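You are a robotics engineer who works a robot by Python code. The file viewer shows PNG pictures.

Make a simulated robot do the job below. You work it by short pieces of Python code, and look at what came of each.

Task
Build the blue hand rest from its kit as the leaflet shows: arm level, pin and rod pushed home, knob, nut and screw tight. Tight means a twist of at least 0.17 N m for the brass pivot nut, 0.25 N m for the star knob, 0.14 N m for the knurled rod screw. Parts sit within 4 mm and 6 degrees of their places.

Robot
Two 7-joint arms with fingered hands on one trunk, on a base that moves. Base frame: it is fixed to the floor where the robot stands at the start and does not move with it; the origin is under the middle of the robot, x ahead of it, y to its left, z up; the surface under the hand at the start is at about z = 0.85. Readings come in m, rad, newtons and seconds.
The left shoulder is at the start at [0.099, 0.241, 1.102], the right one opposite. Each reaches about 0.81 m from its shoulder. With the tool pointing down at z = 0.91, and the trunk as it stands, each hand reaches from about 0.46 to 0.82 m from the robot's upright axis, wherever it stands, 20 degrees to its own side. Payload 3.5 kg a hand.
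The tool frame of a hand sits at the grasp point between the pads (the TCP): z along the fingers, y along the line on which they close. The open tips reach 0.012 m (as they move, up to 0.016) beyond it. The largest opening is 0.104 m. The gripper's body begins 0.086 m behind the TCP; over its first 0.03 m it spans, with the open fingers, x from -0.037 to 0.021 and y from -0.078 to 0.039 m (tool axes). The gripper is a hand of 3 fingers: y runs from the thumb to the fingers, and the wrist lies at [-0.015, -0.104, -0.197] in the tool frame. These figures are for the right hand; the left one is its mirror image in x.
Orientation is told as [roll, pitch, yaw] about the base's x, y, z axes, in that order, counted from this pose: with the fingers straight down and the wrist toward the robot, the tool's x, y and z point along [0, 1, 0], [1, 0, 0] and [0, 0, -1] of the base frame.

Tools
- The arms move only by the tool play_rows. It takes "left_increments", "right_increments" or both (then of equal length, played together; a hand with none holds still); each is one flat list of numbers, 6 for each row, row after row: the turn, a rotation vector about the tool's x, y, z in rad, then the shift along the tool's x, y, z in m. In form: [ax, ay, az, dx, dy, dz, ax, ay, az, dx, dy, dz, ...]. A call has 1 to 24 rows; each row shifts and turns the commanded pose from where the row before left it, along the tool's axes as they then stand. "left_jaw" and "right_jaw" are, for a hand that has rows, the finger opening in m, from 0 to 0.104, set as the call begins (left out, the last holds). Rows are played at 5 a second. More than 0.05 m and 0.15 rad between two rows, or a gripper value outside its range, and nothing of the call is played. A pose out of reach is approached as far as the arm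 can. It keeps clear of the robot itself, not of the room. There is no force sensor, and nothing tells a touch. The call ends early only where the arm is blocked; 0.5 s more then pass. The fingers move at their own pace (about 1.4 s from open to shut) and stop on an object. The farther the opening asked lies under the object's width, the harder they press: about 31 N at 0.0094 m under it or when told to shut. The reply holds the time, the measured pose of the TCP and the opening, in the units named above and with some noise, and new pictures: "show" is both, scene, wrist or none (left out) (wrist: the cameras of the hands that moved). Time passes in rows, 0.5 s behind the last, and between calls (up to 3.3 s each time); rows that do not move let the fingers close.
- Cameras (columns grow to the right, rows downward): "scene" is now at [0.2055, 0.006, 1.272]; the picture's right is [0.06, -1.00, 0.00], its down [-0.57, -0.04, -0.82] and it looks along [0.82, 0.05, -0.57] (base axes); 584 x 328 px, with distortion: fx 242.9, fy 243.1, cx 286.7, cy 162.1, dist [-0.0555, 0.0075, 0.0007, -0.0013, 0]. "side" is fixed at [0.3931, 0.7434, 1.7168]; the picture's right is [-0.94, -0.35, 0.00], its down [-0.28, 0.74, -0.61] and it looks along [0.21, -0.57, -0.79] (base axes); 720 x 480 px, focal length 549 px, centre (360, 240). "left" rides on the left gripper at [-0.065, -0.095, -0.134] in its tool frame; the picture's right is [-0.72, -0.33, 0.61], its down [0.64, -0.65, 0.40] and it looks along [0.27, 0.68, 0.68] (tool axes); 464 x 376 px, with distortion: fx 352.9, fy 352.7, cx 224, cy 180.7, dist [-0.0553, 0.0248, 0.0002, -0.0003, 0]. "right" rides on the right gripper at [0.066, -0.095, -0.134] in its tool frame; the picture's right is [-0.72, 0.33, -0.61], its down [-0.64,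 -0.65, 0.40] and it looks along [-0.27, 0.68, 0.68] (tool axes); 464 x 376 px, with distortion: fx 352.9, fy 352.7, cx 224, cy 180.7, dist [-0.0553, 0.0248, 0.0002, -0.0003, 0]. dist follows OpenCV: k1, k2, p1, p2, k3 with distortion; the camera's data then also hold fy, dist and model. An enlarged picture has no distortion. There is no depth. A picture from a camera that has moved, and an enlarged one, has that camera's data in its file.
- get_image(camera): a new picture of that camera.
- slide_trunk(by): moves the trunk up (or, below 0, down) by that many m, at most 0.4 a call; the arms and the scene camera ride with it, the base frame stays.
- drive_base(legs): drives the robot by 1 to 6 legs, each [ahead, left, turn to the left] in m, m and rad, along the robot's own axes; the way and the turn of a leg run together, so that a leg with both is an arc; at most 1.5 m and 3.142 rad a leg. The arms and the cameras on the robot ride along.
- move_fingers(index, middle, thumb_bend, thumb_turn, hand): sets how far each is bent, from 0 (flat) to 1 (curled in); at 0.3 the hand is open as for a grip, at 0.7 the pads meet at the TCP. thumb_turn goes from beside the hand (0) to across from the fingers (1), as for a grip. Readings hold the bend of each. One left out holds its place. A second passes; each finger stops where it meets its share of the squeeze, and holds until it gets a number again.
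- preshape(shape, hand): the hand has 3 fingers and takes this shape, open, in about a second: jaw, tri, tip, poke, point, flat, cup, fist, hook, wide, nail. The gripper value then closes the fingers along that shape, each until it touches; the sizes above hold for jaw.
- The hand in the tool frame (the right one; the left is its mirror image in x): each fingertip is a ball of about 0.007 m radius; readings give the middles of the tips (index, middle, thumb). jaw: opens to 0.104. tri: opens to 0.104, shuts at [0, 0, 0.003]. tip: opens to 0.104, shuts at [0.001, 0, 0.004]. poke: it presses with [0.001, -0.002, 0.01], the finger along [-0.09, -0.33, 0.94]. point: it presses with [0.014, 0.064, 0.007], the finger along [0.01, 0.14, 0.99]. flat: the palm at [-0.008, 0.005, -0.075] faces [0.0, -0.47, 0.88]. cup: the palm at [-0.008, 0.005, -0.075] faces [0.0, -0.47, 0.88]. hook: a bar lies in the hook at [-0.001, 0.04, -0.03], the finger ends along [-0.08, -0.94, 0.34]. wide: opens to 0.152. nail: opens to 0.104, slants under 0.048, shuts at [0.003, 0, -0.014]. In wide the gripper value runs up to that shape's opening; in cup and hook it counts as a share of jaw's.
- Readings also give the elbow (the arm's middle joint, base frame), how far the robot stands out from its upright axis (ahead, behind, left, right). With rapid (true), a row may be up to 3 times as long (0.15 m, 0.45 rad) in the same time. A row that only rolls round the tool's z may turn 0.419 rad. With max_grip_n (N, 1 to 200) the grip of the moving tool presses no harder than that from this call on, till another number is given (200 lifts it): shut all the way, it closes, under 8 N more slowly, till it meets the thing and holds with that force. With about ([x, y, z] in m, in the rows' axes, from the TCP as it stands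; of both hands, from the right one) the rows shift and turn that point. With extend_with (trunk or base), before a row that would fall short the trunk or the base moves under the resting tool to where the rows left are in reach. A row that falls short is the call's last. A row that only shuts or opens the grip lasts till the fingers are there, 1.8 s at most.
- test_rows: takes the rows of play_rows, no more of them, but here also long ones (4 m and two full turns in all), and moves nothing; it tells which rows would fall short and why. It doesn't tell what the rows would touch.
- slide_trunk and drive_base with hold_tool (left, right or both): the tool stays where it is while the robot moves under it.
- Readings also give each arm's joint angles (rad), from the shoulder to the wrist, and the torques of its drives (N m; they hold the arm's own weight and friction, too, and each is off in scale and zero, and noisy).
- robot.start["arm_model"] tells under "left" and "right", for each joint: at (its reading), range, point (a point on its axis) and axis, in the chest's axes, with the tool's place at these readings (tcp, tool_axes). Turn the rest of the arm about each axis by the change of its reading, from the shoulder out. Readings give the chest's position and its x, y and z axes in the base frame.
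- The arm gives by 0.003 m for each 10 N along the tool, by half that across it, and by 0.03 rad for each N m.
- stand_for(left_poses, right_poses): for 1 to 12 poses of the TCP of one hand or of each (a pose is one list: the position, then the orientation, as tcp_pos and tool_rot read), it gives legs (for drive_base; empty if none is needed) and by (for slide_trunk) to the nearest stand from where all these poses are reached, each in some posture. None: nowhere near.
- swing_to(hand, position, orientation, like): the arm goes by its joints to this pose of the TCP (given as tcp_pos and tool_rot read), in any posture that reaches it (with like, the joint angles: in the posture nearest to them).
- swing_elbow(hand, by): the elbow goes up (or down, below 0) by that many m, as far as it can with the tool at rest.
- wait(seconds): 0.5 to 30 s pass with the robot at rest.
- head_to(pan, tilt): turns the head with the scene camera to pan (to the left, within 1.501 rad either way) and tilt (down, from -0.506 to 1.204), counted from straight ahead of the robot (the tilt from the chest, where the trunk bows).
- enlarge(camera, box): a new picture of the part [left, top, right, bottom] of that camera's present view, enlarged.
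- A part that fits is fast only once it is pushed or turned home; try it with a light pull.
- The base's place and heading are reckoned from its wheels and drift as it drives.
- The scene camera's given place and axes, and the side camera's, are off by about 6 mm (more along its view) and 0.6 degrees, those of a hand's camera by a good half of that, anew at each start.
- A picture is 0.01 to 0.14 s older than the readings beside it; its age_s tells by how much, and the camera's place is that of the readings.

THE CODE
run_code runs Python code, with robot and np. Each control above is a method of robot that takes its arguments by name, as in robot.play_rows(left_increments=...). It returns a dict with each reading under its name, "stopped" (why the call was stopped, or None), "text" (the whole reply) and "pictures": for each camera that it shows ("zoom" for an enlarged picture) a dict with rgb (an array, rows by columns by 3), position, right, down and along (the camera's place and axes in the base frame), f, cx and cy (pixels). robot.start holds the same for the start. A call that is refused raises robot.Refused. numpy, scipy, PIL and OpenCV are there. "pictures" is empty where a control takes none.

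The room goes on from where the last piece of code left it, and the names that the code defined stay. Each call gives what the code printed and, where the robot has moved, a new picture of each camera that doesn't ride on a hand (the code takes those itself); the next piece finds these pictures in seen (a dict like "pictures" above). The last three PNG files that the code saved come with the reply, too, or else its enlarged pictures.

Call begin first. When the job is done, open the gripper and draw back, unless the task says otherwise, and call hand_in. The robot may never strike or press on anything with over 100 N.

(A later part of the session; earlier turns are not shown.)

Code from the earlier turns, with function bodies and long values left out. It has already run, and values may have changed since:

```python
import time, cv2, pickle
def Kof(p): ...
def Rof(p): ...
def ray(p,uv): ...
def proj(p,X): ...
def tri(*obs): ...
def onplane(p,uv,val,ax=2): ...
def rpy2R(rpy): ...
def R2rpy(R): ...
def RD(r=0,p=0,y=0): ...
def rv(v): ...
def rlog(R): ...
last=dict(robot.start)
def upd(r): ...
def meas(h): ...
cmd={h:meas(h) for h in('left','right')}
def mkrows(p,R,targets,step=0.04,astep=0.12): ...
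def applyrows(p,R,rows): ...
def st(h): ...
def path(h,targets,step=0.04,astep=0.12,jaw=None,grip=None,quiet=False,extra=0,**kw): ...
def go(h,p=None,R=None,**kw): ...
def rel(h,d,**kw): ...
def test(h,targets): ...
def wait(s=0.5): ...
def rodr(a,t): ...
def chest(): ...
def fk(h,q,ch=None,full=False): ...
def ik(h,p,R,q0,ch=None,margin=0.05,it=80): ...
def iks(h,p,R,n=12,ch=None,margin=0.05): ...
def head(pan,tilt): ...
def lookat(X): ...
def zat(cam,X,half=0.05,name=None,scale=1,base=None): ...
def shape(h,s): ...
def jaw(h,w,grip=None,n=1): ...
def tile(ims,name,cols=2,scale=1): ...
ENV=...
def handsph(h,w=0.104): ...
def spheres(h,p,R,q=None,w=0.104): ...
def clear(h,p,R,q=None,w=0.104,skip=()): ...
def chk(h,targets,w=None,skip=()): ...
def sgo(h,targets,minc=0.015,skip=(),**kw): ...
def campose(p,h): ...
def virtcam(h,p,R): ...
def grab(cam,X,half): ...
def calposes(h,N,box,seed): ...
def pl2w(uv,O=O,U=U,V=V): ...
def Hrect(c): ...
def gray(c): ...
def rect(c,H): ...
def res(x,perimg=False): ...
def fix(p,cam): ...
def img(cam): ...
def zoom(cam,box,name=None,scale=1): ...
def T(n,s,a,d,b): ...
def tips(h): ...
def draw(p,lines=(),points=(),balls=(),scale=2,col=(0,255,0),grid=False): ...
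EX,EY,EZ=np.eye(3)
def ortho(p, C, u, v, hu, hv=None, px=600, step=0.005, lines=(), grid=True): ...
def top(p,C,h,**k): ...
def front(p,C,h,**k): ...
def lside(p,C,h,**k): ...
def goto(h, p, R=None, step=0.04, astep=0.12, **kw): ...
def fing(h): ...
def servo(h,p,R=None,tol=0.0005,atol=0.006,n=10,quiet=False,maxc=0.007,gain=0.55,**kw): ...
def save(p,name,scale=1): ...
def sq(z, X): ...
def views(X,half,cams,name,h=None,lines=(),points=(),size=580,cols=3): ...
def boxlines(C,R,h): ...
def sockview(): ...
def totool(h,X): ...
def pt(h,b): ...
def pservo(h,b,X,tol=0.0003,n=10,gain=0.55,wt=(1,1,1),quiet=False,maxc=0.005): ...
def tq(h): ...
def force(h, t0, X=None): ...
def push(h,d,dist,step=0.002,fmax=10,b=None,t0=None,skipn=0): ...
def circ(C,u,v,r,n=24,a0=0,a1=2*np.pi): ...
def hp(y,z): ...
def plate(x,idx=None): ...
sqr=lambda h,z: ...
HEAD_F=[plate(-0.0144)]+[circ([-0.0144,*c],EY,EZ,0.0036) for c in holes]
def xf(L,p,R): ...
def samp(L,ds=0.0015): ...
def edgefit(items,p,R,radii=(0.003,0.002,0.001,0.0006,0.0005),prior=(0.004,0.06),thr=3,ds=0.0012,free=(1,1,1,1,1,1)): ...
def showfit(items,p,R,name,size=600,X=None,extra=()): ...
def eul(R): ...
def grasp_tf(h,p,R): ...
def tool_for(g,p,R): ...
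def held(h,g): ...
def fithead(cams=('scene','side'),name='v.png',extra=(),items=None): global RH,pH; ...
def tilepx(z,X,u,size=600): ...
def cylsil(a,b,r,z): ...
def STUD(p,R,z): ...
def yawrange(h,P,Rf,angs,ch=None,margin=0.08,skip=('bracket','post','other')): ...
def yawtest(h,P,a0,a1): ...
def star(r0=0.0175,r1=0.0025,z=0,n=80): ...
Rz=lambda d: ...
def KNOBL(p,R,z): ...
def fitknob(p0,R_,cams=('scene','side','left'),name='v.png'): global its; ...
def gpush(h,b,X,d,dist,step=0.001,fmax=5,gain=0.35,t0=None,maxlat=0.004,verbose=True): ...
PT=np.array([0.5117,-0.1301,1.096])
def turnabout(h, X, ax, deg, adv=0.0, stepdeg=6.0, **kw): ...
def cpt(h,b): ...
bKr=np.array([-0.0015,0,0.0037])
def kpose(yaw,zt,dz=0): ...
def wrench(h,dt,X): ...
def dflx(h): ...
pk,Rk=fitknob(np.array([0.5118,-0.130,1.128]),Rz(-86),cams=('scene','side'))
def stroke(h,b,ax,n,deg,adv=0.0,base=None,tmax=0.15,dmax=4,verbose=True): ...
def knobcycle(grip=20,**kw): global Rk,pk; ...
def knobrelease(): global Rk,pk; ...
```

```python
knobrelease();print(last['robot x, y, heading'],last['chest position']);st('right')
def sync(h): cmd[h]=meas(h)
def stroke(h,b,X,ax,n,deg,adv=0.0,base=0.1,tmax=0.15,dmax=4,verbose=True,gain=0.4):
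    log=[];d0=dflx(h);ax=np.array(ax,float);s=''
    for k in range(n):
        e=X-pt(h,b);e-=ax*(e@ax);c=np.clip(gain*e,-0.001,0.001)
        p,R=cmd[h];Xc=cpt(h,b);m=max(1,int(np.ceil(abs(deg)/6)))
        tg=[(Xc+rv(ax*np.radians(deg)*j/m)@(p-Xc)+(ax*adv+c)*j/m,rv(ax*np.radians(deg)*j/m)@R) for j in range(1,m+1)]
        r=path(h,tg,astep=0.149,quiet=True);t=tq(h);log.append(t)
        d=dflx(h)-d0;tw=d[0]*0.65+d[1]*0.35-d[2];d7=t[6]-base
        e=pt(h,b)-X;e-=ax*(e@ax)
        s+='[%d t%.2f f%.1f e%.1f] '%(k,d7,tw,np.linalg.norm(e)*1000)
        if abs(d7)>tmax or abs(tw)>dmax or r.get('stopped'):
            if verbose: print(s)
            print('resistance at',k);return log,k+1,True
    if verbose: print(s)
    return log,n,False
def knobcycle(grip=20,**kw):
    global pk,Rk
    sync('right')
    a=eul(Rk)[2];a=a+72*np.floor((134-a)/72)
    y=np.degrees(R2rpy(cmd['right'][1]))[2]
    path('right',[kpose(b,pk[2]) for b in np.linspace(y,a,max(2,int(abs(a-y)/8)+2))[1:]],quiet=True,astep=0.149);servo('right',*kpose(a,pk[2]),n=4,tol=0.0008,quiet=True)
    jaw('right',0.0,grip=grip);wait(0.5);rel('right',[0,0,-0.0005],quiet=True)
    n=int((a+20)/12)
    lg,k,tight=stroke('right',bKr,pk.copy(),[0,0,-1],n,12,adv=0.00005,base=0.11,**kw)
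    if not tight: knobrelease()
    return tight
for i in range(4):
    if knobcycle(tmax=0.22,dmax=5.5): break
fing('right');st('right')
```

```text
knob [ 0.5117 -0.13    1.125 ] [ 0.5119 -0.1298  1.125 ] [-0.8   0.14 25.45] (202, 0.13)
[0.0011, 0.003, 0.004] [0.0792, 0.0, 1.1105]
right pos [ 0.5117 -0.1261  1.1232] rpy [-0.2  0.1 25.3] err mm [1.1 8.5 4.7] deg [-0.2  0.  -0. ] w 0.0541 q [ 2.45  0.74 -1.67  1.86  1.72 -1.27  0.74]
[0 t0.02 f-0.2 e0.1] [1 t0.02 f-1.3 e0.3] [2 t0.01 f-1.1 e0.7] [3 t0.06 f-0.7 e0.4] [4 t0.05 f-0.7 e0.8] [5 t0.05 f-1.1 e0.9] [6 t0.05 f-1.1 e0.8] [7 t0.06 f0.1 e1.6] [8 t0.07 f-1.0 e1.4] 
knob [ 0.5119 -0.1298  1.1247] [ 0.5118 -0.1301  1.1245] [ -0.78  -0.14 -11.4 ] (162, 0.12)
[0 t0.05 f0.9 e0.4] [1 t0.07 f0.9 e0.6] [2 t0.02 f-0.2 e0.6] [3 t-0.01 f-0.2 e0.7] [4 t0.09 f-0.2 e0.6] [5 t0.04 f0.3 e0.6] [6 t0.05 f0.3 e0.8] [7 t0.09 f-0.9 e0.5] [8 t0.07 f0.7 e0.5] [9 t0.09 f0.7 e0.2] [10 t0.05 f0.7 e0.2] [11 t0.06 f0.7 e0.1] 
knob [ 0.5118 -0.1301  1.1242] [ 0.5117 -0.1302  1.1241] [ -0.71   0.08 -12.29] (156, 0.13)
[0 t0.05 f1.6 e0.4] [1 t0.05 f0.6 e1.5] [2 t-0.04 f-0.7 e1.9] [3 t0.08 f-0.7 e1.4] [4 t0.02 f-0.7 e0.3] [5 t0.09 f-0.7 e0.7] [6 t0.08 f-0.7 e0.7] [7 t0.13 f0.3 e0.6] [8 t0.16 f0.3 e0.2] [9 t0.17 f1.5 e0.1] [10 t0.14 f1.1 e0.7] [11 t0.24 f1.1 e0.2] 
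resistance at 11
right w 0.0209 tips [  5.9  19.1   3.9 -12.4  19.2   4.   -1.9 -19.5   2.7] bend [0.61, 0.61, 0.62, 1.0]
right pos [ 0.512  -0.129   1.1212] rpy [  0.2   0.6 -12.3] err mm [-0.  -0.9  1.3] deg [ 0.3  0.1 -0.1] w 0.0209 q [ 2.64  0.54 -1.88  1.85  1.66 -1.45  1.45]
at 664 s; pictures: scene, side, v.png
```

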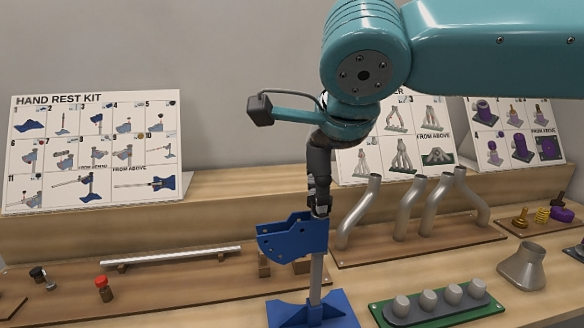

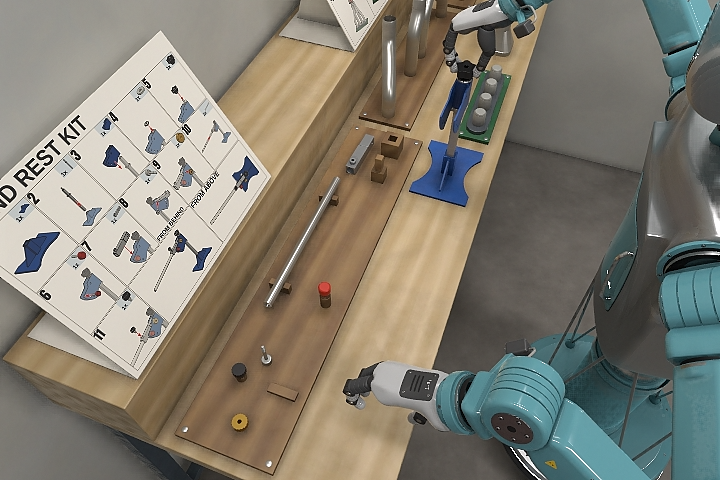

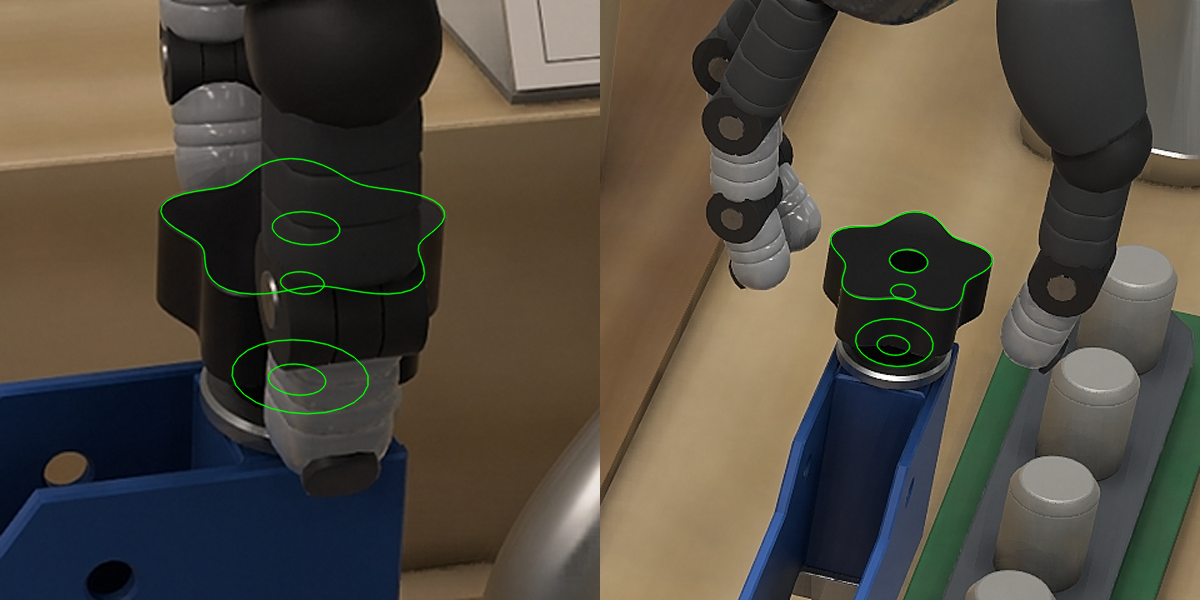

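```python
knobrelease();fithead(('scene',),name=None)
sync('right')
a=eul(Rk)[2]+72
y=np.degrees(R2rpy(cmd['right'][1]))[2]
path('right',[kpose(b,pk[2]) for b in np.linspace(y,a+8,11)[1:]]+[kpose(a,pk[2])],quiet=True,astep=0.149);servo('right',*kpose(a,pk[2]),n=4,tol=0.0008)
print('free',tq('right'))
jaw('right',0.0,grip=200);wait(0.5);fing('right');print('closed',tq('right'))
for k in range(6):
    lg,_,tight=stroke('right',bKr,pk.copy(),[0,0,-1],1,6,base=0.11,tmax=0.42,dmax=9);print(tq('right'),dflx('right'),np.degrees(R2rpy(meas('right')[1])).round(1))
    if tight: break
Z=views(PT+[0,0,0.015],0.035,['scene','side','right'],'w.png');fithead(('scene',),name=None)
```

```text
knob [ 0.5117 -0.1302  1.1238] [ 0.5117 -0.131   1.1237] [-0.39 -0.03 -7.22] (156, 0.12)
head [ 0.5097 -0.13    1.0969] [-0.02 -0.5  -1.34] (379, 0.01)
right at [ 0.5098 -0.1295  1.1213] off mm [-0.51  0.87  0.94] deg [-0.06  0.28  0.31] cmd off [-0.5 -1.  -1.8] n 3
free [12.56 -0.98  5.44 -0.77  0.23  0.6   0.11]
right w 0.0211 tips [  6.6  17.4   3.8 -10.3  18.    3.4   0.1 -21.2   3.4] bend [0.61, 0.62, 0.6, 1.0]
closed [13.35 -1.26  5.42 -0.81  0.16  0.55  0.12]
[0 t0.05 f2.4 e0.9] 
[12.89 -0.77  5.16 -2.2  -0.88  0.7   0.16] [  4.4 -11.8  -4.3] [ 0.1 -0.1 59.1]
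[0 t0.02 f-0.5 e2.0] 
[12.13 -0.63  5.17 -2.41 -0.62  0.19  0.13] [  3.4 -11.8  -4.5] [ 0.1  0.  53.3]
[0 t0.10 f0.0 e1.3] 
[12.9   0.    4.97 -2.33 -0.95  0.3   0.21] [  3.4 -11.8  -4.5] [-0.1 -0.1 47.4]
[0 t0.11 f0.0 e1.4] 
[12.6  -0.56  4.75 -2.61 -0.9   0.1   0.22] [  3.4 -11.8  -4.5] [ 0.2  0.1 41.4]
[0 t0.09 f-1.6 e1.7] 
[11.88 -0.71  4.64 -2.85 -0.78 -0.01  0.2 ] [  3.4 -13.   -3.3] [-0.3 -0.2 35.5]
[0 t0.27 f1.3 e2.1] 
[13.11 -1.49  5.43 -1.97 -0.3   0.13  0.38] [  3.4 -13.   -4.6] [-0.1 -0.1 29.3]
head [ 0.5082 -0.1301  1.1016] [0.54 0.81 1.71] (159, 0.16)
at 677 s; pictures: scene, side, v.png, w.png
```

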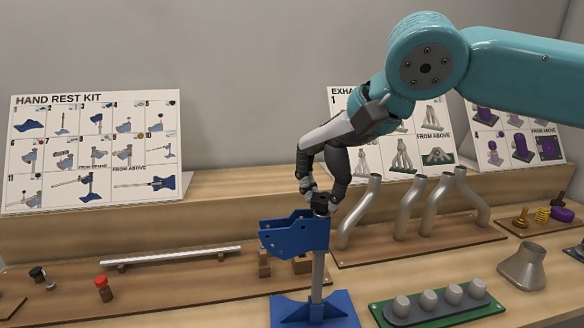

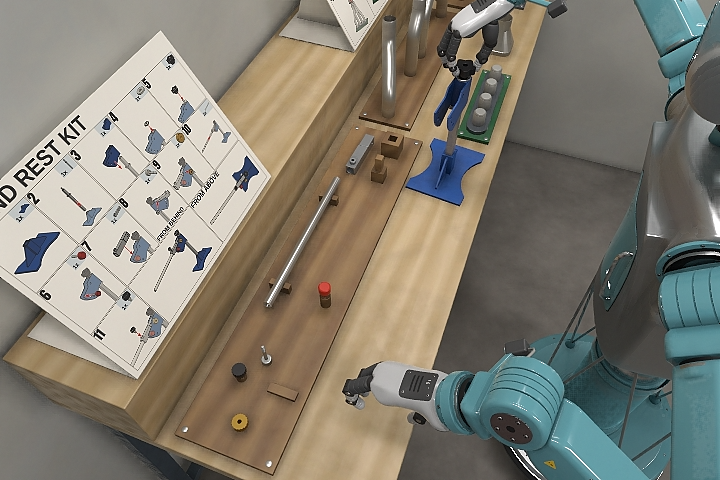

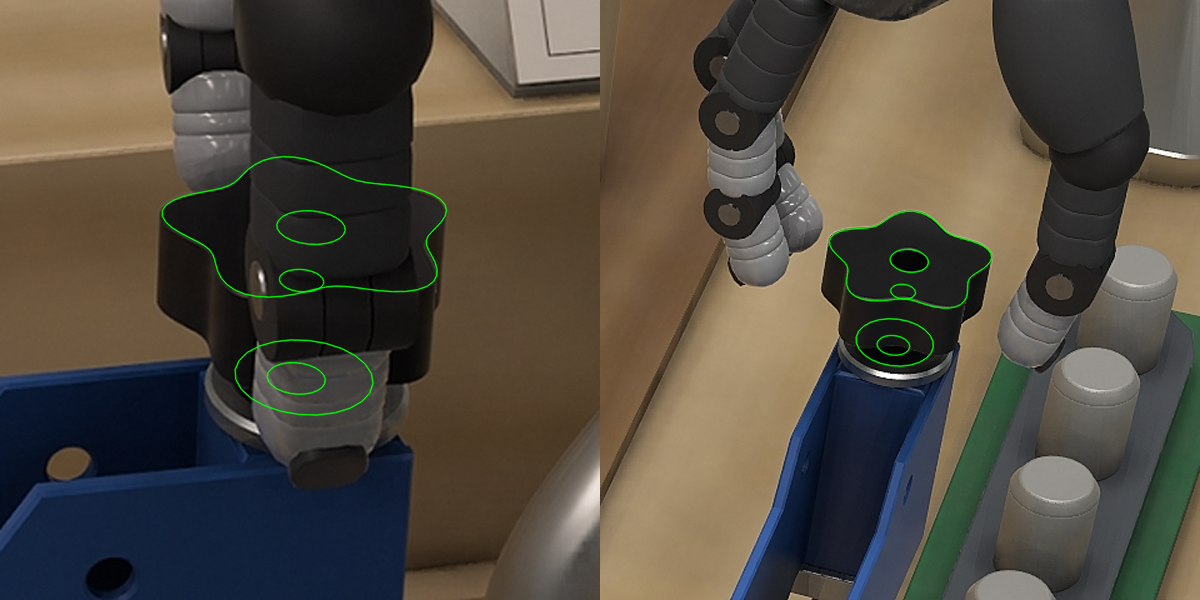

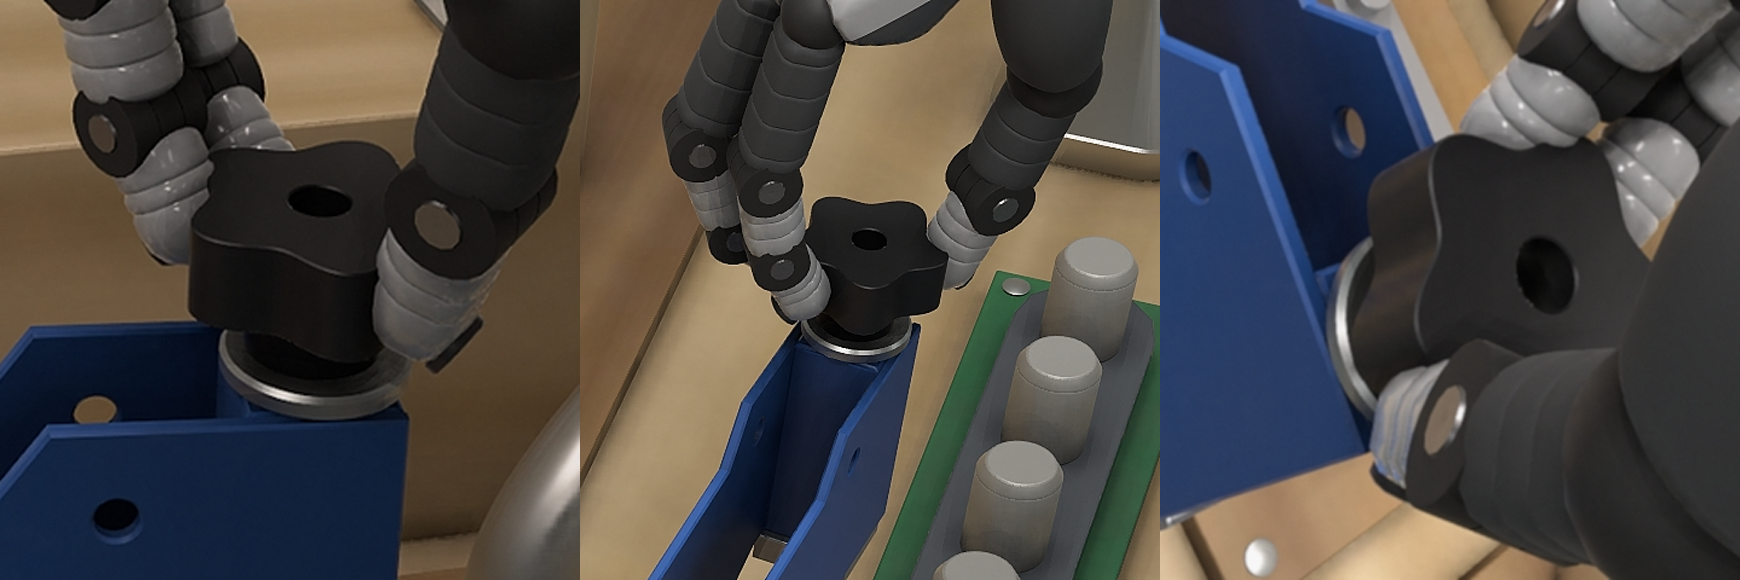

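```python
jaw('right',0.056,grip=200);wait(0.7);sync('right')
rel('right',[0,0,0.06],step=0.012,quiet=True)
head(-0.2,0.6);wait(0.5)
hx,hy=0.062,0.085
BASEL=[np.array([[hx,hy-0.028,0],[hx,hy,0],[-hx,hy,0],[-hx,hy-0.028,0]]),np.array([[hx,-hy+0.028,0],[hx,-hy,0],[-hx,-hy,0],[-hx,-hy+0.028,0]]),sqr(0.0123,0.052)]
pB=np.array([0.512,-0.1315,0.855]);RB=np.eye(3)
zb=zat('side',pB,0.11);zc=zat('scene',pB,0.09)
tile([top(zb,pB,0.12,step=0.01,px=800),top(zc,pB,0.12,step=0.01,px=800)],'v.png')
```

```text
at 682 s; pictures: scene, side, v.png
```

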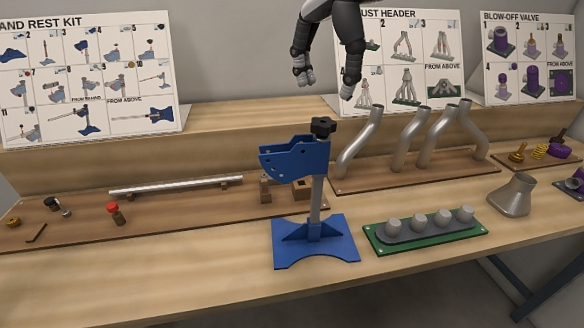

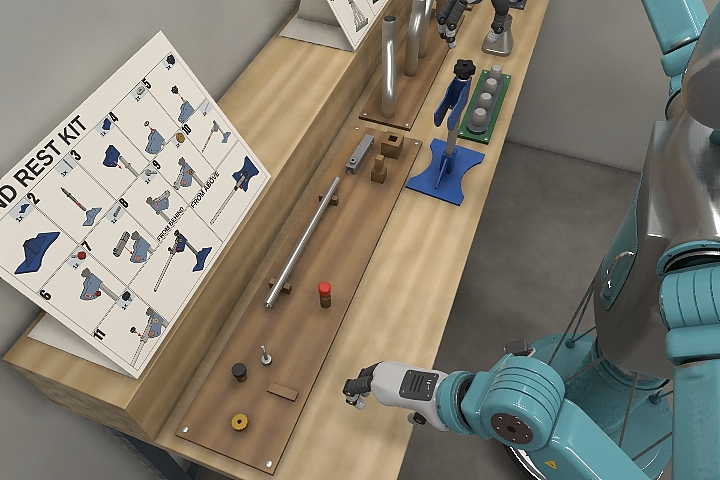

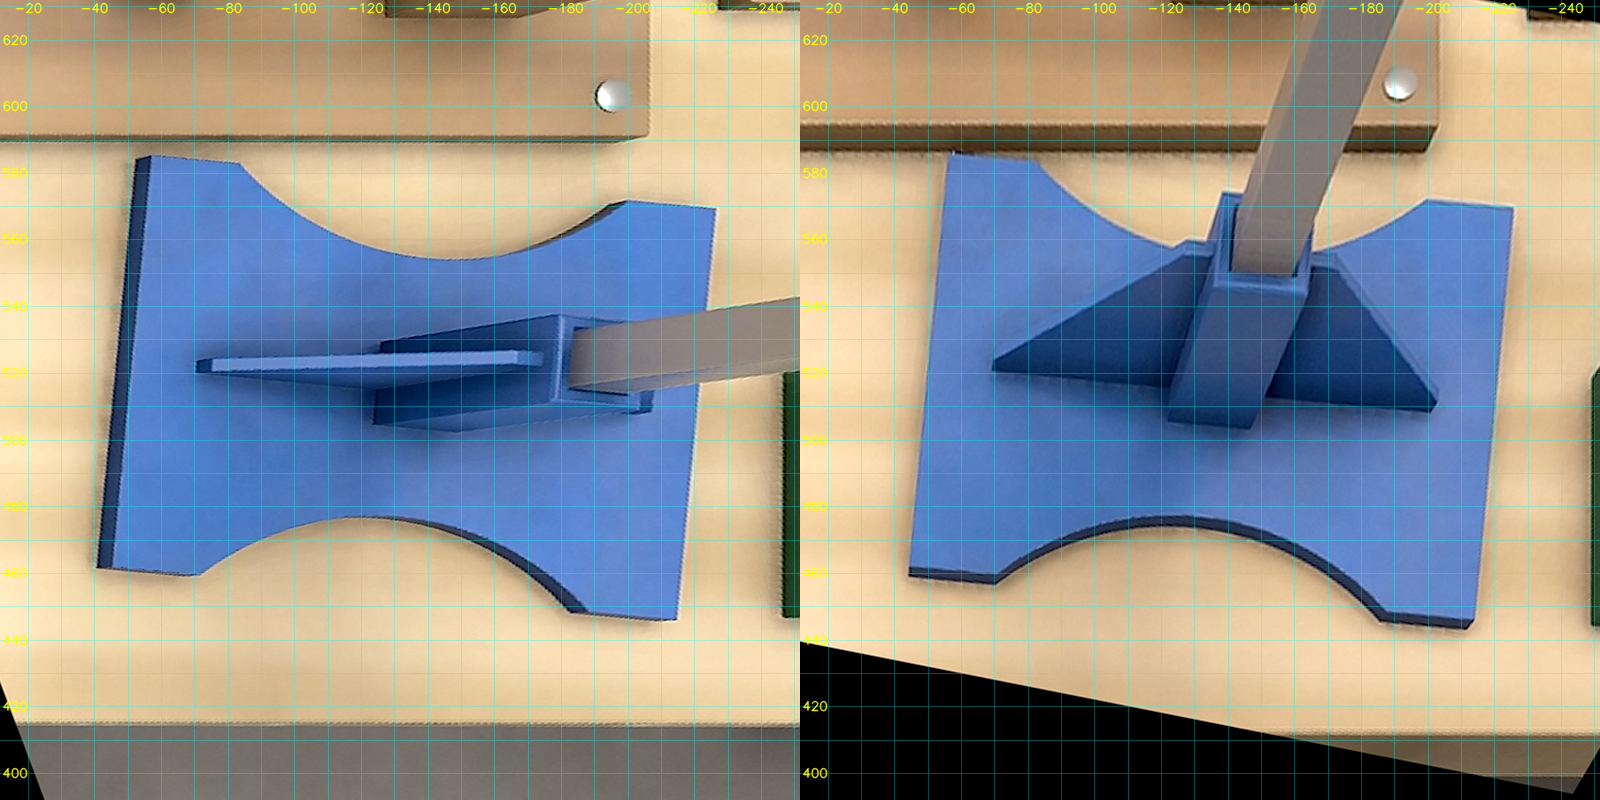

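```python
def Rzy(z,y):
    z=np.array(z,float);z/=np.linalg.norm(z);y=np.array(y,float);y=y-z*(y@z);y/=np.linalg.norm(y);return np.c_[np.cross(y,z),y,z]
def Rfront(phi,psi=0): return Rz(psi)@Rzy([1,0,0],[0,-np.sin(np.radians(phi)),np.cos(np.radians(phi))])   # phi: right-handed about +X
c0,Rc0=chest()
def bodyclear(h,q,ch):
    p,R,P,A=fk(h,q,ch,True);L=handsph(h,0.04);C=np.vstack([L[:,:3]@R.T+p]+[P[5]+(P[3]-P[5])*t for t in(.25,.5,.75,1)]);r=np.r_[L[:,3],[.05,.05,.055,.06]]
    Y=(C-ch[0])@ch[1];d=np.linalg.norm(np.maximum(np.abs(Y-[0.0,0,-0.1])-[0.06,0.08,0.35],0),axis=1)-0.06-r
    return d.min()
def rollscan(h,P,Rf,angs,ch):
    res=[]
    for a in angs:
        s=[q for q in iks(h,P,Rf(a),5,ch,0.1) if bodyclear(h,q,ch)>0.02 and fk(h,q,ch,True)[2][3][2]>0.80]
        res.append('#' if s else '.')
    return ''.join(res)
angs=list(range(-180,180,20));print(angs)
N=np.array([0.485,-0.10,1.081]);t=time.time()
for dx in(0,-0.1,-0.18):
    for dy in(0,-0.12,-0.24):
        print(dx,dy,rollscan('left',N,Rfront,angs,(c0+[dx,dy,0],Rc0)),round(time.time()-t))
```

```text
[-180, -160, -140, -120, -100, -80, -60, -40, -20, 0, 20, 40, 60, 80, 100, 120, 140, 160]
0 0 ........#########. 3
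0 -0.12 .....######....... 6
0 -0.24 ...#####.......... 9
-0.1 0 ##......########## 11
-0.1 -0.12 .##.############## 12
-0.1 -0.24 ..################ 13
-0.18 0 ........########## 16
-0.18 -0.12 .#.############### 17
-0.18 -0.24 ################## 19
at 682 s; pictures: none, as the robot has not moved
```

```python
def Rback(al,be,sg=1):
    a,b=np.radians([al,be]);z=np.array([-np.sin(b),np.cos(b)*np.sin(a),-np.cos(b)*np.cos(a)]);y=sg*np.array([0,np.cos(a),np.sin(a)]);return Rzy(z,y)
B=np.array([0.535,-0.10,1.081]);angs=list(range(-45,136,15));print(angs)
def scan2(h,P,Rf,angs,ch,skip=('other','bracket','post')):
    res=''
    for a in angs:
        s=[q for q in iks(h,P,Rf(a),5,ch,0.1) if bodyclear(h,q,ch)>0.02]
        ok=False
        for q in s:
            p,R,Pj,A=fk(h,q,ch,True);L=handsph(h,0.02);C=np.vstack([L[:,:3]@R.T+p]+[Pj[5]+(Pj[3]-Pj[5])*t for t in(.25,.5,.75,1)]);r=np.r_[L[:,3],[.05,.05,.055,.06]]
            if min((np.linalg.norm(np.maximum(np.maximum(np.array(a_)-C,C-np.array(b_)),0),axis=1)-r).min() for n,(a_,b_) in ENV.items() if n not in skip)>0.015: ok=True
        res+='#' if ok else('c' if s else '.')
    return res
for dx,dy in((0,0),(-0.07,-0.06),(-0.1,-0.12)):
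    for be in(15,35,60):
        print(dx,dy,be,[scan2('right',B,lambda a:Rback(a,be,sg),angs,(c0+[dx,dy,0],Rc0)) for sg in(1,-1)])
```

```text
[-45, -30, -15, 0, 15, 30, 45, 60, 75, 90, 105, 120, 135]
0 0 15 ['#######cccccc', '....#######cc']
0 0 35 ['....###cc....', '........###cc']
0 0 60 ['.............', '.............']
-0.07 -0.06 15 ['.....##cc....', '.......####cc']
-0.07 -0.06 35 ['.............', '.............']
-0.07 -0.06 60 ['.............', '.............']
-0.1 -0.12 15 ['.............', '.........##cc']
-0.1 -0.12 35 ['.............', '.............']
-0.1 -0.12 60 ['.............', '.............']
at 682 s; pictures: none, as the robot has not moved
```

```python
head(-0.2,0.35);wait(0.5)
pH,RH=np.array([0.516,-0.1345,1.096]),Rz(-7)
def fithead(cams=('scene','side'),name='v.png',extra=(),radii=(0.003,0.002,0.001,0.0006,0.0005)):
    global pH,RH
    HS=[plate(-0.0144,[0,1,2]),plate(0.0144,[0,1,2]),plate(-0.0114,[0,1,2]),plate(0.0114,[0,1,2]),plate(-0.0144,[3,4])]
    its=[(zat(c,pH+RH@[0,0.04,-0.035],0.055),{'side':HS}.get(c,HEAD_F+[plate(0.0144,[0,1,2])])) for c in cams]
    pH,RH,q=edgefit(its,pH,RH,radii=radii);print('head',pH,eul(RH),q)
    if name: showfit(its,pH,RH,name,X=pH+RH@[0,0.035,-0.03],size=600,extra=extra)
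fithead(radii=(0.005,0.003,0.002,0.001,0.0006,0.0005))
pk,Rk=fitknob(pH+[0,0,0.0277],Rz(36),cams=('scene','side'),name='w.png')
```

```text
head [ 0.5156 -0.1347  1.0964] [ 0.93  2.16 -6.85] (549, 0.18)
knob [ 0.5156 -0.1347  1.1241] [ 0.5153 -0.1348  1.1235] [-0.29  0.09 33.33] (204, 0.14)
at 684 s; pictures: scene, side, v.png, w.png
```

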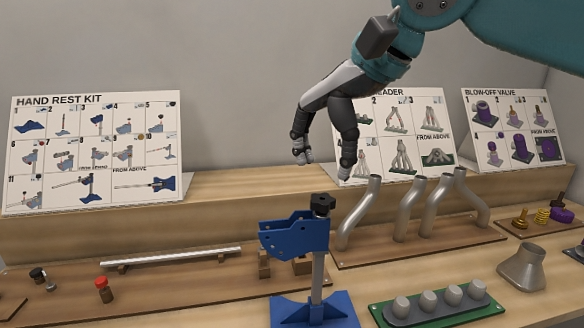

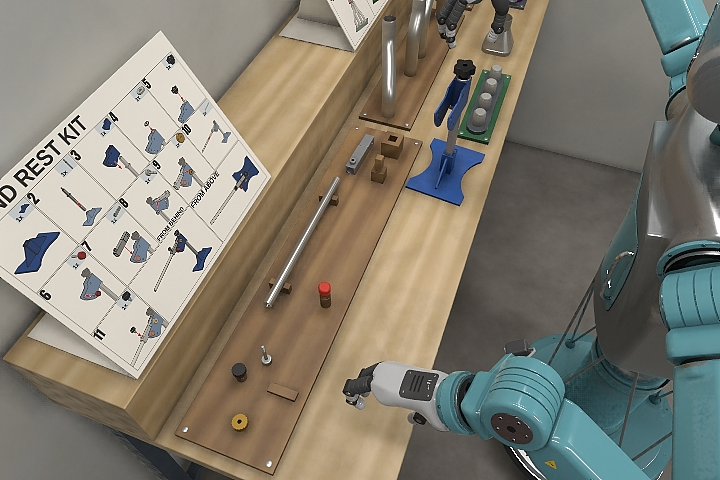

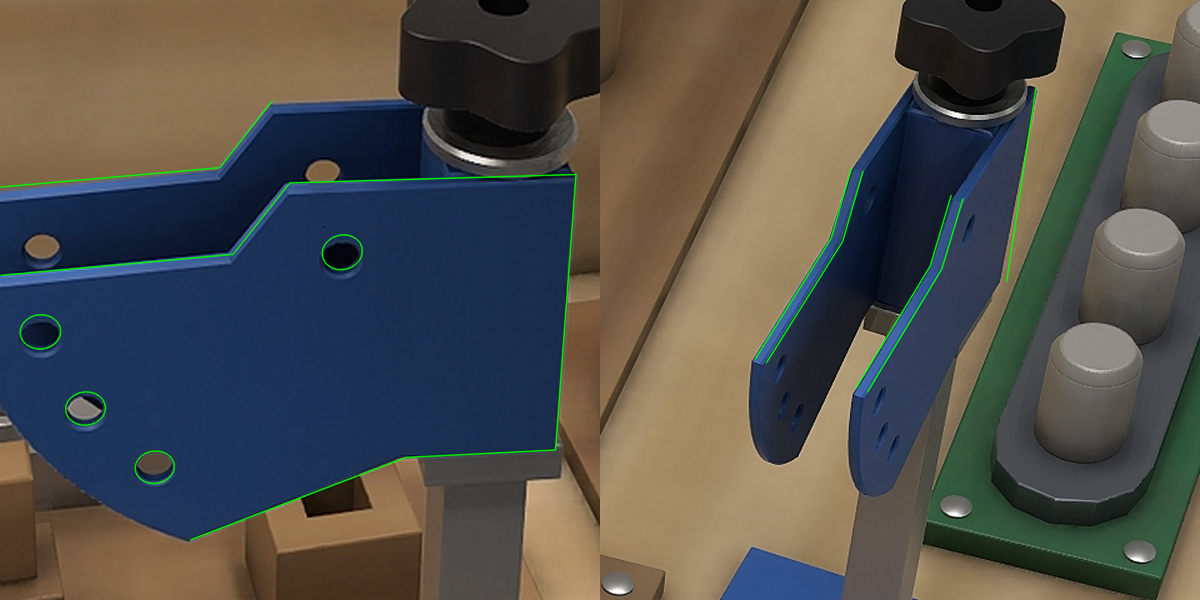

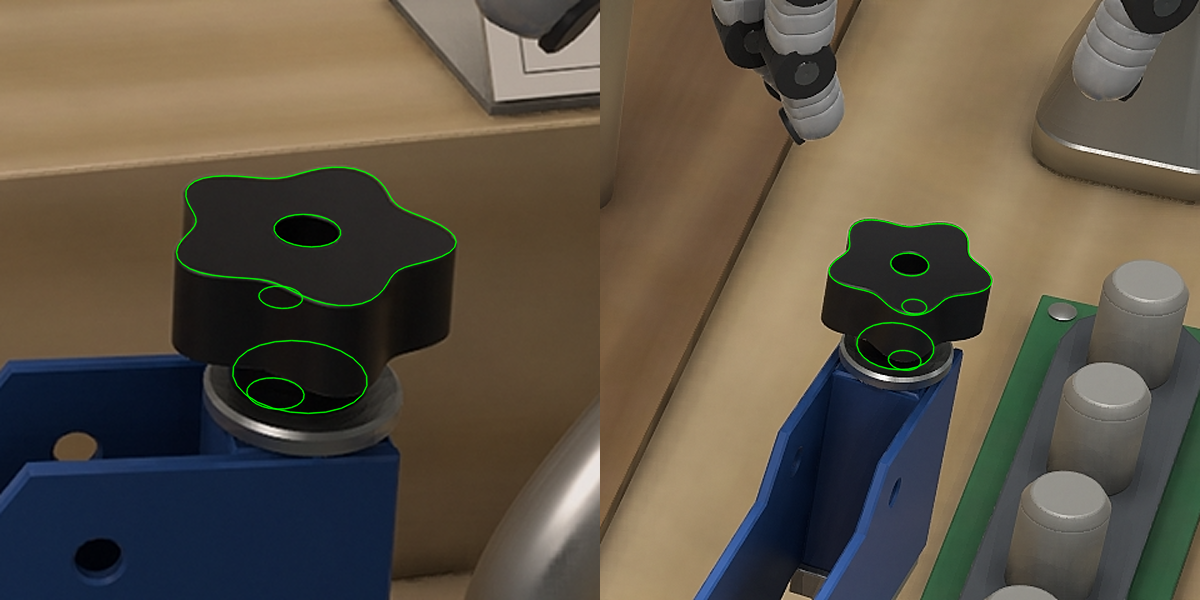

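```python
pH=np.array([0.5153,-0.1345,1.096]);RH=Rz(-7)
ENV['bracket']=([0.492,-0.157,1.02],[0.543,-0.035,1.125])
Rl=RH@RD(-70,0,0);Gl=pH+RH@[0,0.062,-0.036];Pl=Gl-Rl@[0.002,0,0.0037]
sync('left');jaw('left',0.056)
pre=Pl-Rl[:,2]*0.07
if sgo('left',[(np.array([0.52,0.25,1.08]),RD(-50,0,0)),(pre,Rl)]):
    print(chk('left',[(Pl,Rl)],skip=('bracket',)))
    go('left',Pl,Rl,step=0.012);servo('left',Pl,Rl,n=5,tol=0.0008)
Z=views(Gl,0.05,['scene','side','left'],'v.png','left')
```

```text
left pos [ 0.5307 -0.004   1.0878] rpy [-69.7  -0.2  -7. ] err mm [-0.5  0.9  0.7] deg [ 0.3 -0.2  0. ] w 0.055 q [ 2.55  0.6  -2.41  2.02  2.07  0.24  1.32]
((0.041, 'post', 0), True)
left pos [ 0.5232 -0.0697  1.0636] rpy [-70.   -0.1  -7. ] err mm [0.  0.5 0.5] deg [-0.  -0.1 -0. ] w 0.055 q [ 2.53  0.33 -2.45  2.    2.38  0.45  1.16]
left at [ 0.5232 -0.0697  1.0636] off mm [0.   0.49 0.46] deg [-0.03 -0.11 -0.05] cmd off [0. 0. 0.] n 0
at 689 s; pictures: scene, side, v.png
```

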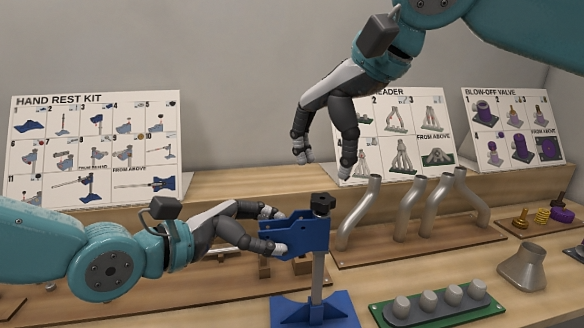

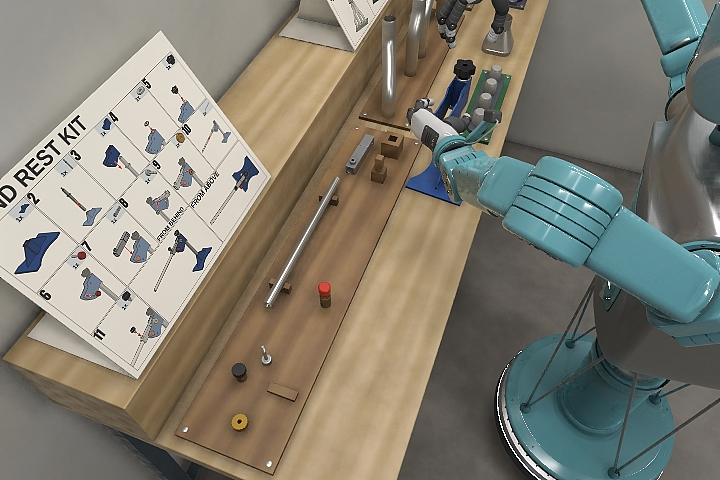

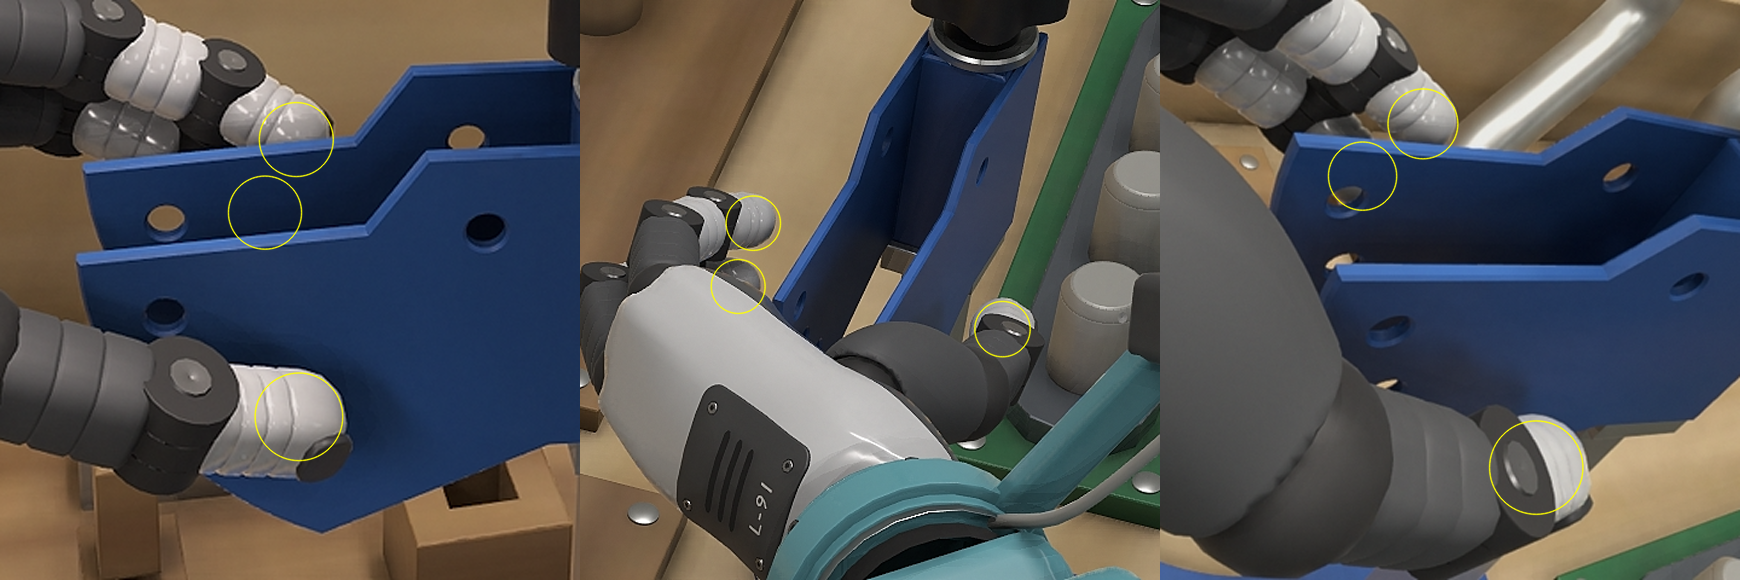

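```python
jaw('left',0.0,grip=200);wait(0.5);fing('left')
pk,Rk=fitknob(pk,Rk,cams=('scene','side'),name=None)
sync('right');a=eul(Rk)[2]
go('right',*kpose(a+4,pk[2],0.05),quiet=True);go('right',*kpose(a+4,pk[2]),step=0.01,quiet=True);go('right',*kpose(a,pk[2]),quiet=True);servo('right',*kpose(a,pk[2]),n=4,tol=0.0008)
def tqavg(h,n=3):
    T_=[]
    for i in range(n): wait(0.5);T_.append(tq(h))
    return np.mean(T_,0)
tf=tqavg('right');tl=tq('left');print('free',tf)
jaw('right',0.0,grip=200);wait(0.5);fing('right');print('closed',tq('right'))
for k in range(7):
    turnabout('right',cpt('right',bKr),[0,0,-1],5,stepdeg=2.5);t=tqavg('right',2)
    w=wrench('right',t-tf,pt('right',bKr))
    p_,R_=fitknob(pk,Rk,cams=('scene','side'),name=None);pk,Rk=p_,R_
    print(k,'yaw',np.degrees(R2rpy(meas('right')[1]))[2].round(1),'dt',(t-tf).round(2),'W',w.round(2),'defl',dflx('right'))
    if t[6]-tf[6]>0.42: break
Z=views(pk-[0,0,0.01],0.035,['scene','side','right'],'w.png')
```

```text
left w 0.0187 tips [ -0.8  17.8   3.6  11.6  17.5   4.2   0.9 -19.9   2.3] bend [0.62, 0.62, 0.62, 1.0]
knob [ 0.5153 -0.1348  1.1235] [ 0.5161 -0.133   1.1236] [-0.46  0.42 34.3 ] (204, 0.14)
right at [ 0.5146 -0.1315  1.1201] off mm [-0.66  0.28 -0.21] deg [-0.03  0.05  0.13] cmd off [-0.1 -1.  -0. ] n 3
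free [11.86   -1.7533  5.28   -1.51   -0.12    0.5633  0.11  ]
right w 0.0218 tips [ 10.2  16.2   3.  -12.4  18.4   3.7  -0.1 -20.3   2.3] bend [0.63, 0.62, 0.59, 1.0]
closed [12.66 -2.45  6.1  -1.89 -0.18  1.1   0.17]
knob [ 0.5161 -0.133   1.1236] [ 0.5161 -0.133   1.1236] [-0.68  0.53 34.17] (182, 0.15)
0 yaw 29.7 dt [ 0.16 -0.08  0.05 -1.2  -0.55  0.3   0.16] W [-3.31 -0.42 -0.8  -0.01 -0.1   0.17] defl [ 11.5 -11.3  -0.7]
knob [ 0.5161 -0.133   1.1236] [ 0.5166 -0.1336  1.1236] [-0.87  0.45 32.82] (175, 0.14)
1 yaw 25.4 dt [-0.47  0.63 -0.45 -1.66 -0.76  0.1   0.27] W [-4.48  0.64 -0.05 -0.11 -0.16  0.27] defl [  9.6 -11.4  -1.6]
knob [ 0.5166 -0.1336  1.1236] [ 0.5166 -0.1337  1.1235] [-0.78  0.44 27.33] (174, 0.14)
2 yaw 20.3 dt [ 0.08  0.31 -0.17 -1.46 -0.74  0.26  0.43] W [-4.15 -0.46 -0.4  -0.1  -0.06  0.43] defl [ 10.  -11.4  -0.5]
at 706 s; pictures: scene, side, w.png
```

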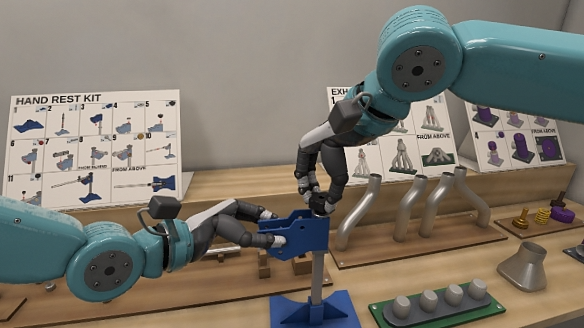

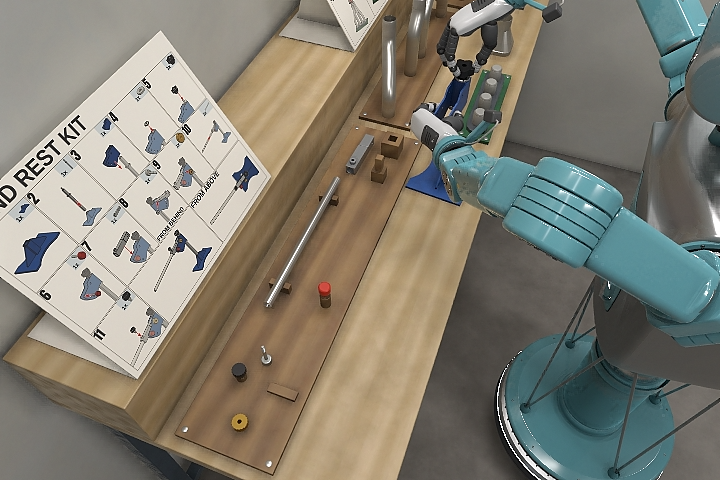

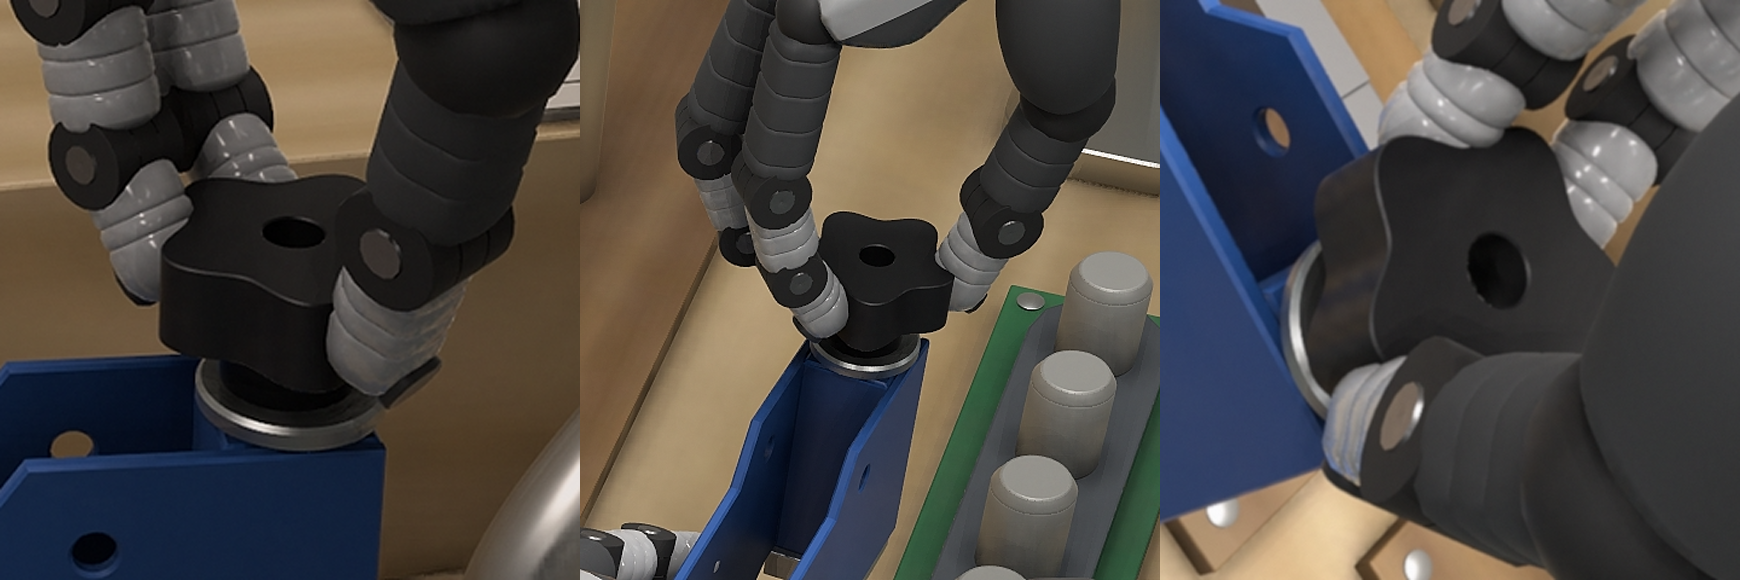

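```python
for k in range(2):
    turnabout('right',cpt('right',bKr),[0,0,-1],4,stepdeg=2);t=tqavg('right',3)
    w=wrench('right',t-tf,pt('right',bKr))
    pk,Rk=fitknob(pk,Rk,cams=('scene','side'),name=None)
    print(k,'yaw',np.degrees(R2rpy(meas('right')[1]))[2].round(1),'dt',(t-tf).round(2),'W',w.round(2),'defl',dflx('right'))
    if w[5]>0.48: break
jaw('right',0.056,grip=200);wait(0.7);sync('right');rel('right',[0,0,0.06],step=0.012,quiet=True)
pk,Rk=fitknob(pk,Rk,cams=('scene','side'),name='w.png');fing('left')
```

```text
knob [ 0.5166 -0.1337  1.1235] [ 0.516  -0.1342  1.1234] [-0.74  0.27 23.03] (166, 0.14)
0 yaw 16.4 dt [-0.33  0.46 -0.58 -1.7  -0.95  0.21  0.43] W [-5.53 -0.16  0.42 -0.12 -0.06  0.43] defl [ 10.  -10.9  -0.5]
knob [ 0.516  -0.1342  1.1234] [ 0.5156 -0.1342  1.1235] [-0.67  0.47 19.29] (172, 0.13)
1 yaw 12.4 dt [-0.27  0.56 -0.55 -1.84 -1.02  0.17  0.46] W [-5.72  0.1   0.15 -0.13 -0.05  0.45] defl [ 10.  -10.9  -0.5]
knob [ 0.5156 -0.1342  1.1235] [ 0.5144 -0.1346  1.1235] [-0.37 -0.22 20.73] (213, 0.13)
left w 0.018 tips [ -6.3  17.3   3.4  12.3  19.    4.3  -0.1 -20.3   2.4] bend [0.62, 0.62, 0.61, 1.0]
at 715 s; pictures: scene, side, w.png
```

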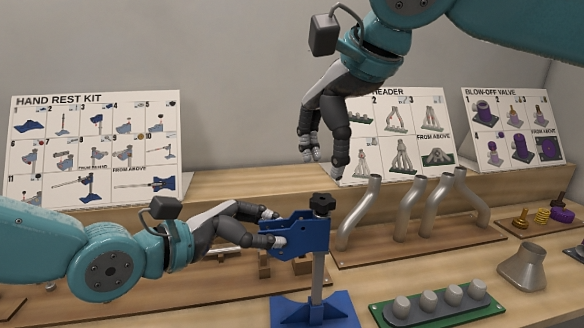

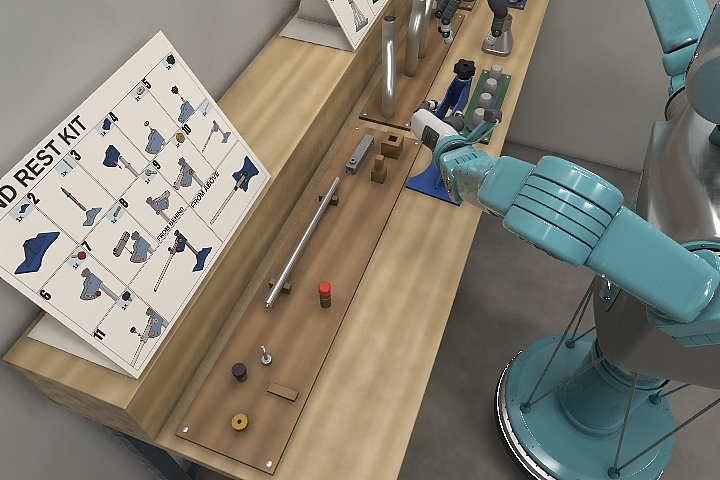

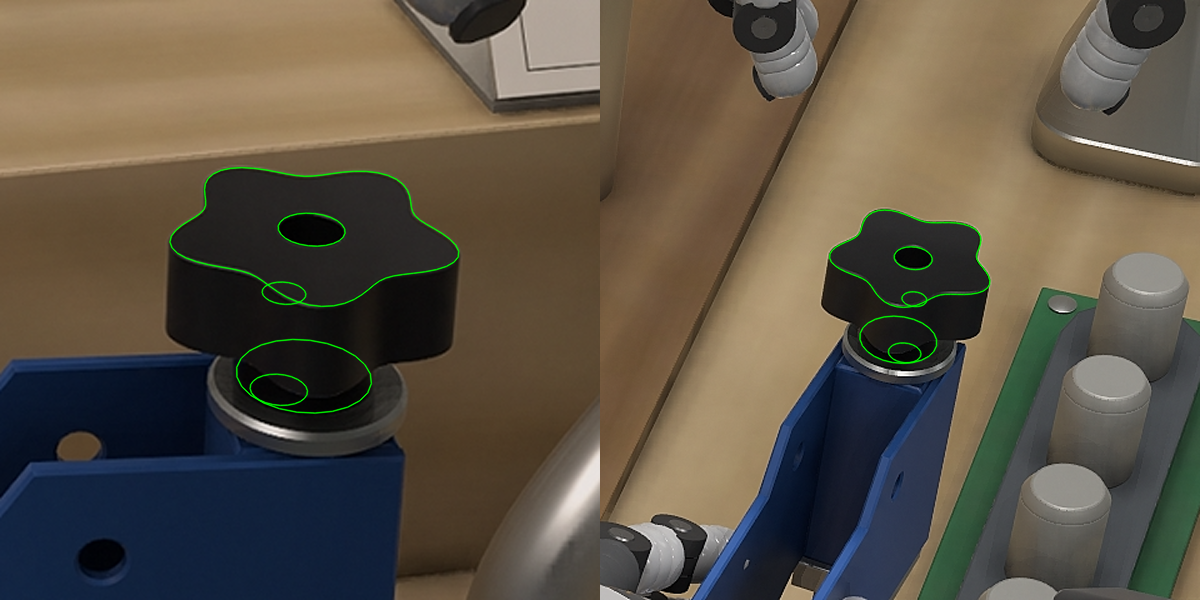

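```python
jaw('left',0.06);wait(0.7);sync('left')
rel('left',-Rl[:,2]*0.08,step=0.015,quiet=True)
sgo('left',[(np.array([0.52,0.2,1.08]),RD(-30,0,0)),(np.array([0.56,0.33,1.03]),RD(0,-10,-10))])
sync('right');sgo('right',[(np.array([0.50,-0.27,1.17]),RD(30,0,20))])
head(0.55,0.6);wait(0.5)
PIN0=np.array([0.6305,0.2783,0.9179]);BOLT0=np.array([0.6795,0.4183,0.9153]);NUT0=np.array([0.6699,0.5296,0.8769]);SCR0=np.array([0.7062,0.4583,0.892])
def facing(z,C,h,**k):
    d=np.array(C)-z['position'];d[2]=0;d/=np.linalg.norm(d);u=np.cross(d,EZ)
    # shift so that labels along u are relative to C
    q=dict(z);q['position']=z['position']-u*(np.array(C)@u);return ortho(q,np.array(C)-u*(np.array(C)@u),u,EZ,h,**k)
o=[]
for C in(PIN0,BOLT0,NUT0,SCR0):
    Cm=np.array([C[0],C[1],0.895]);o.append(facing(zat('scene',Cm,0.04),Cm,0.022,hv=0.04,px=440))
tile(o,'v.png',4)
o=[top(zat(c,C,0.02),C,0.02,px=440) for c in('side','left') for C in(PIN0,BOLT0,NUT0,SCR0)]
tile(o,'w.png',4)
```

```text
left pos [0.5594 0.331  1.0292] rpy [  0.1  -9.7 -10.4] err mm [-0.6  1.  -0.8] deg [ 0.1  0.3 -0.4] w 0.0594 q [ 2.48  1.26 -2.06  1.97  1.38 -0.95  0.62]
right pos [ 0.5024 -0.2688  1.1705] rpy [30.  -0.1 20.1] err mm [2.4 1.2 0.5] deg [ 0.  -0.1  0.1] w 0.0555 q [ 2.41  1.15 -1.6   1.6   2.17 -1.34  0.4 ]
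at 725 s; pictures: scene, side, v.png, w.png
```

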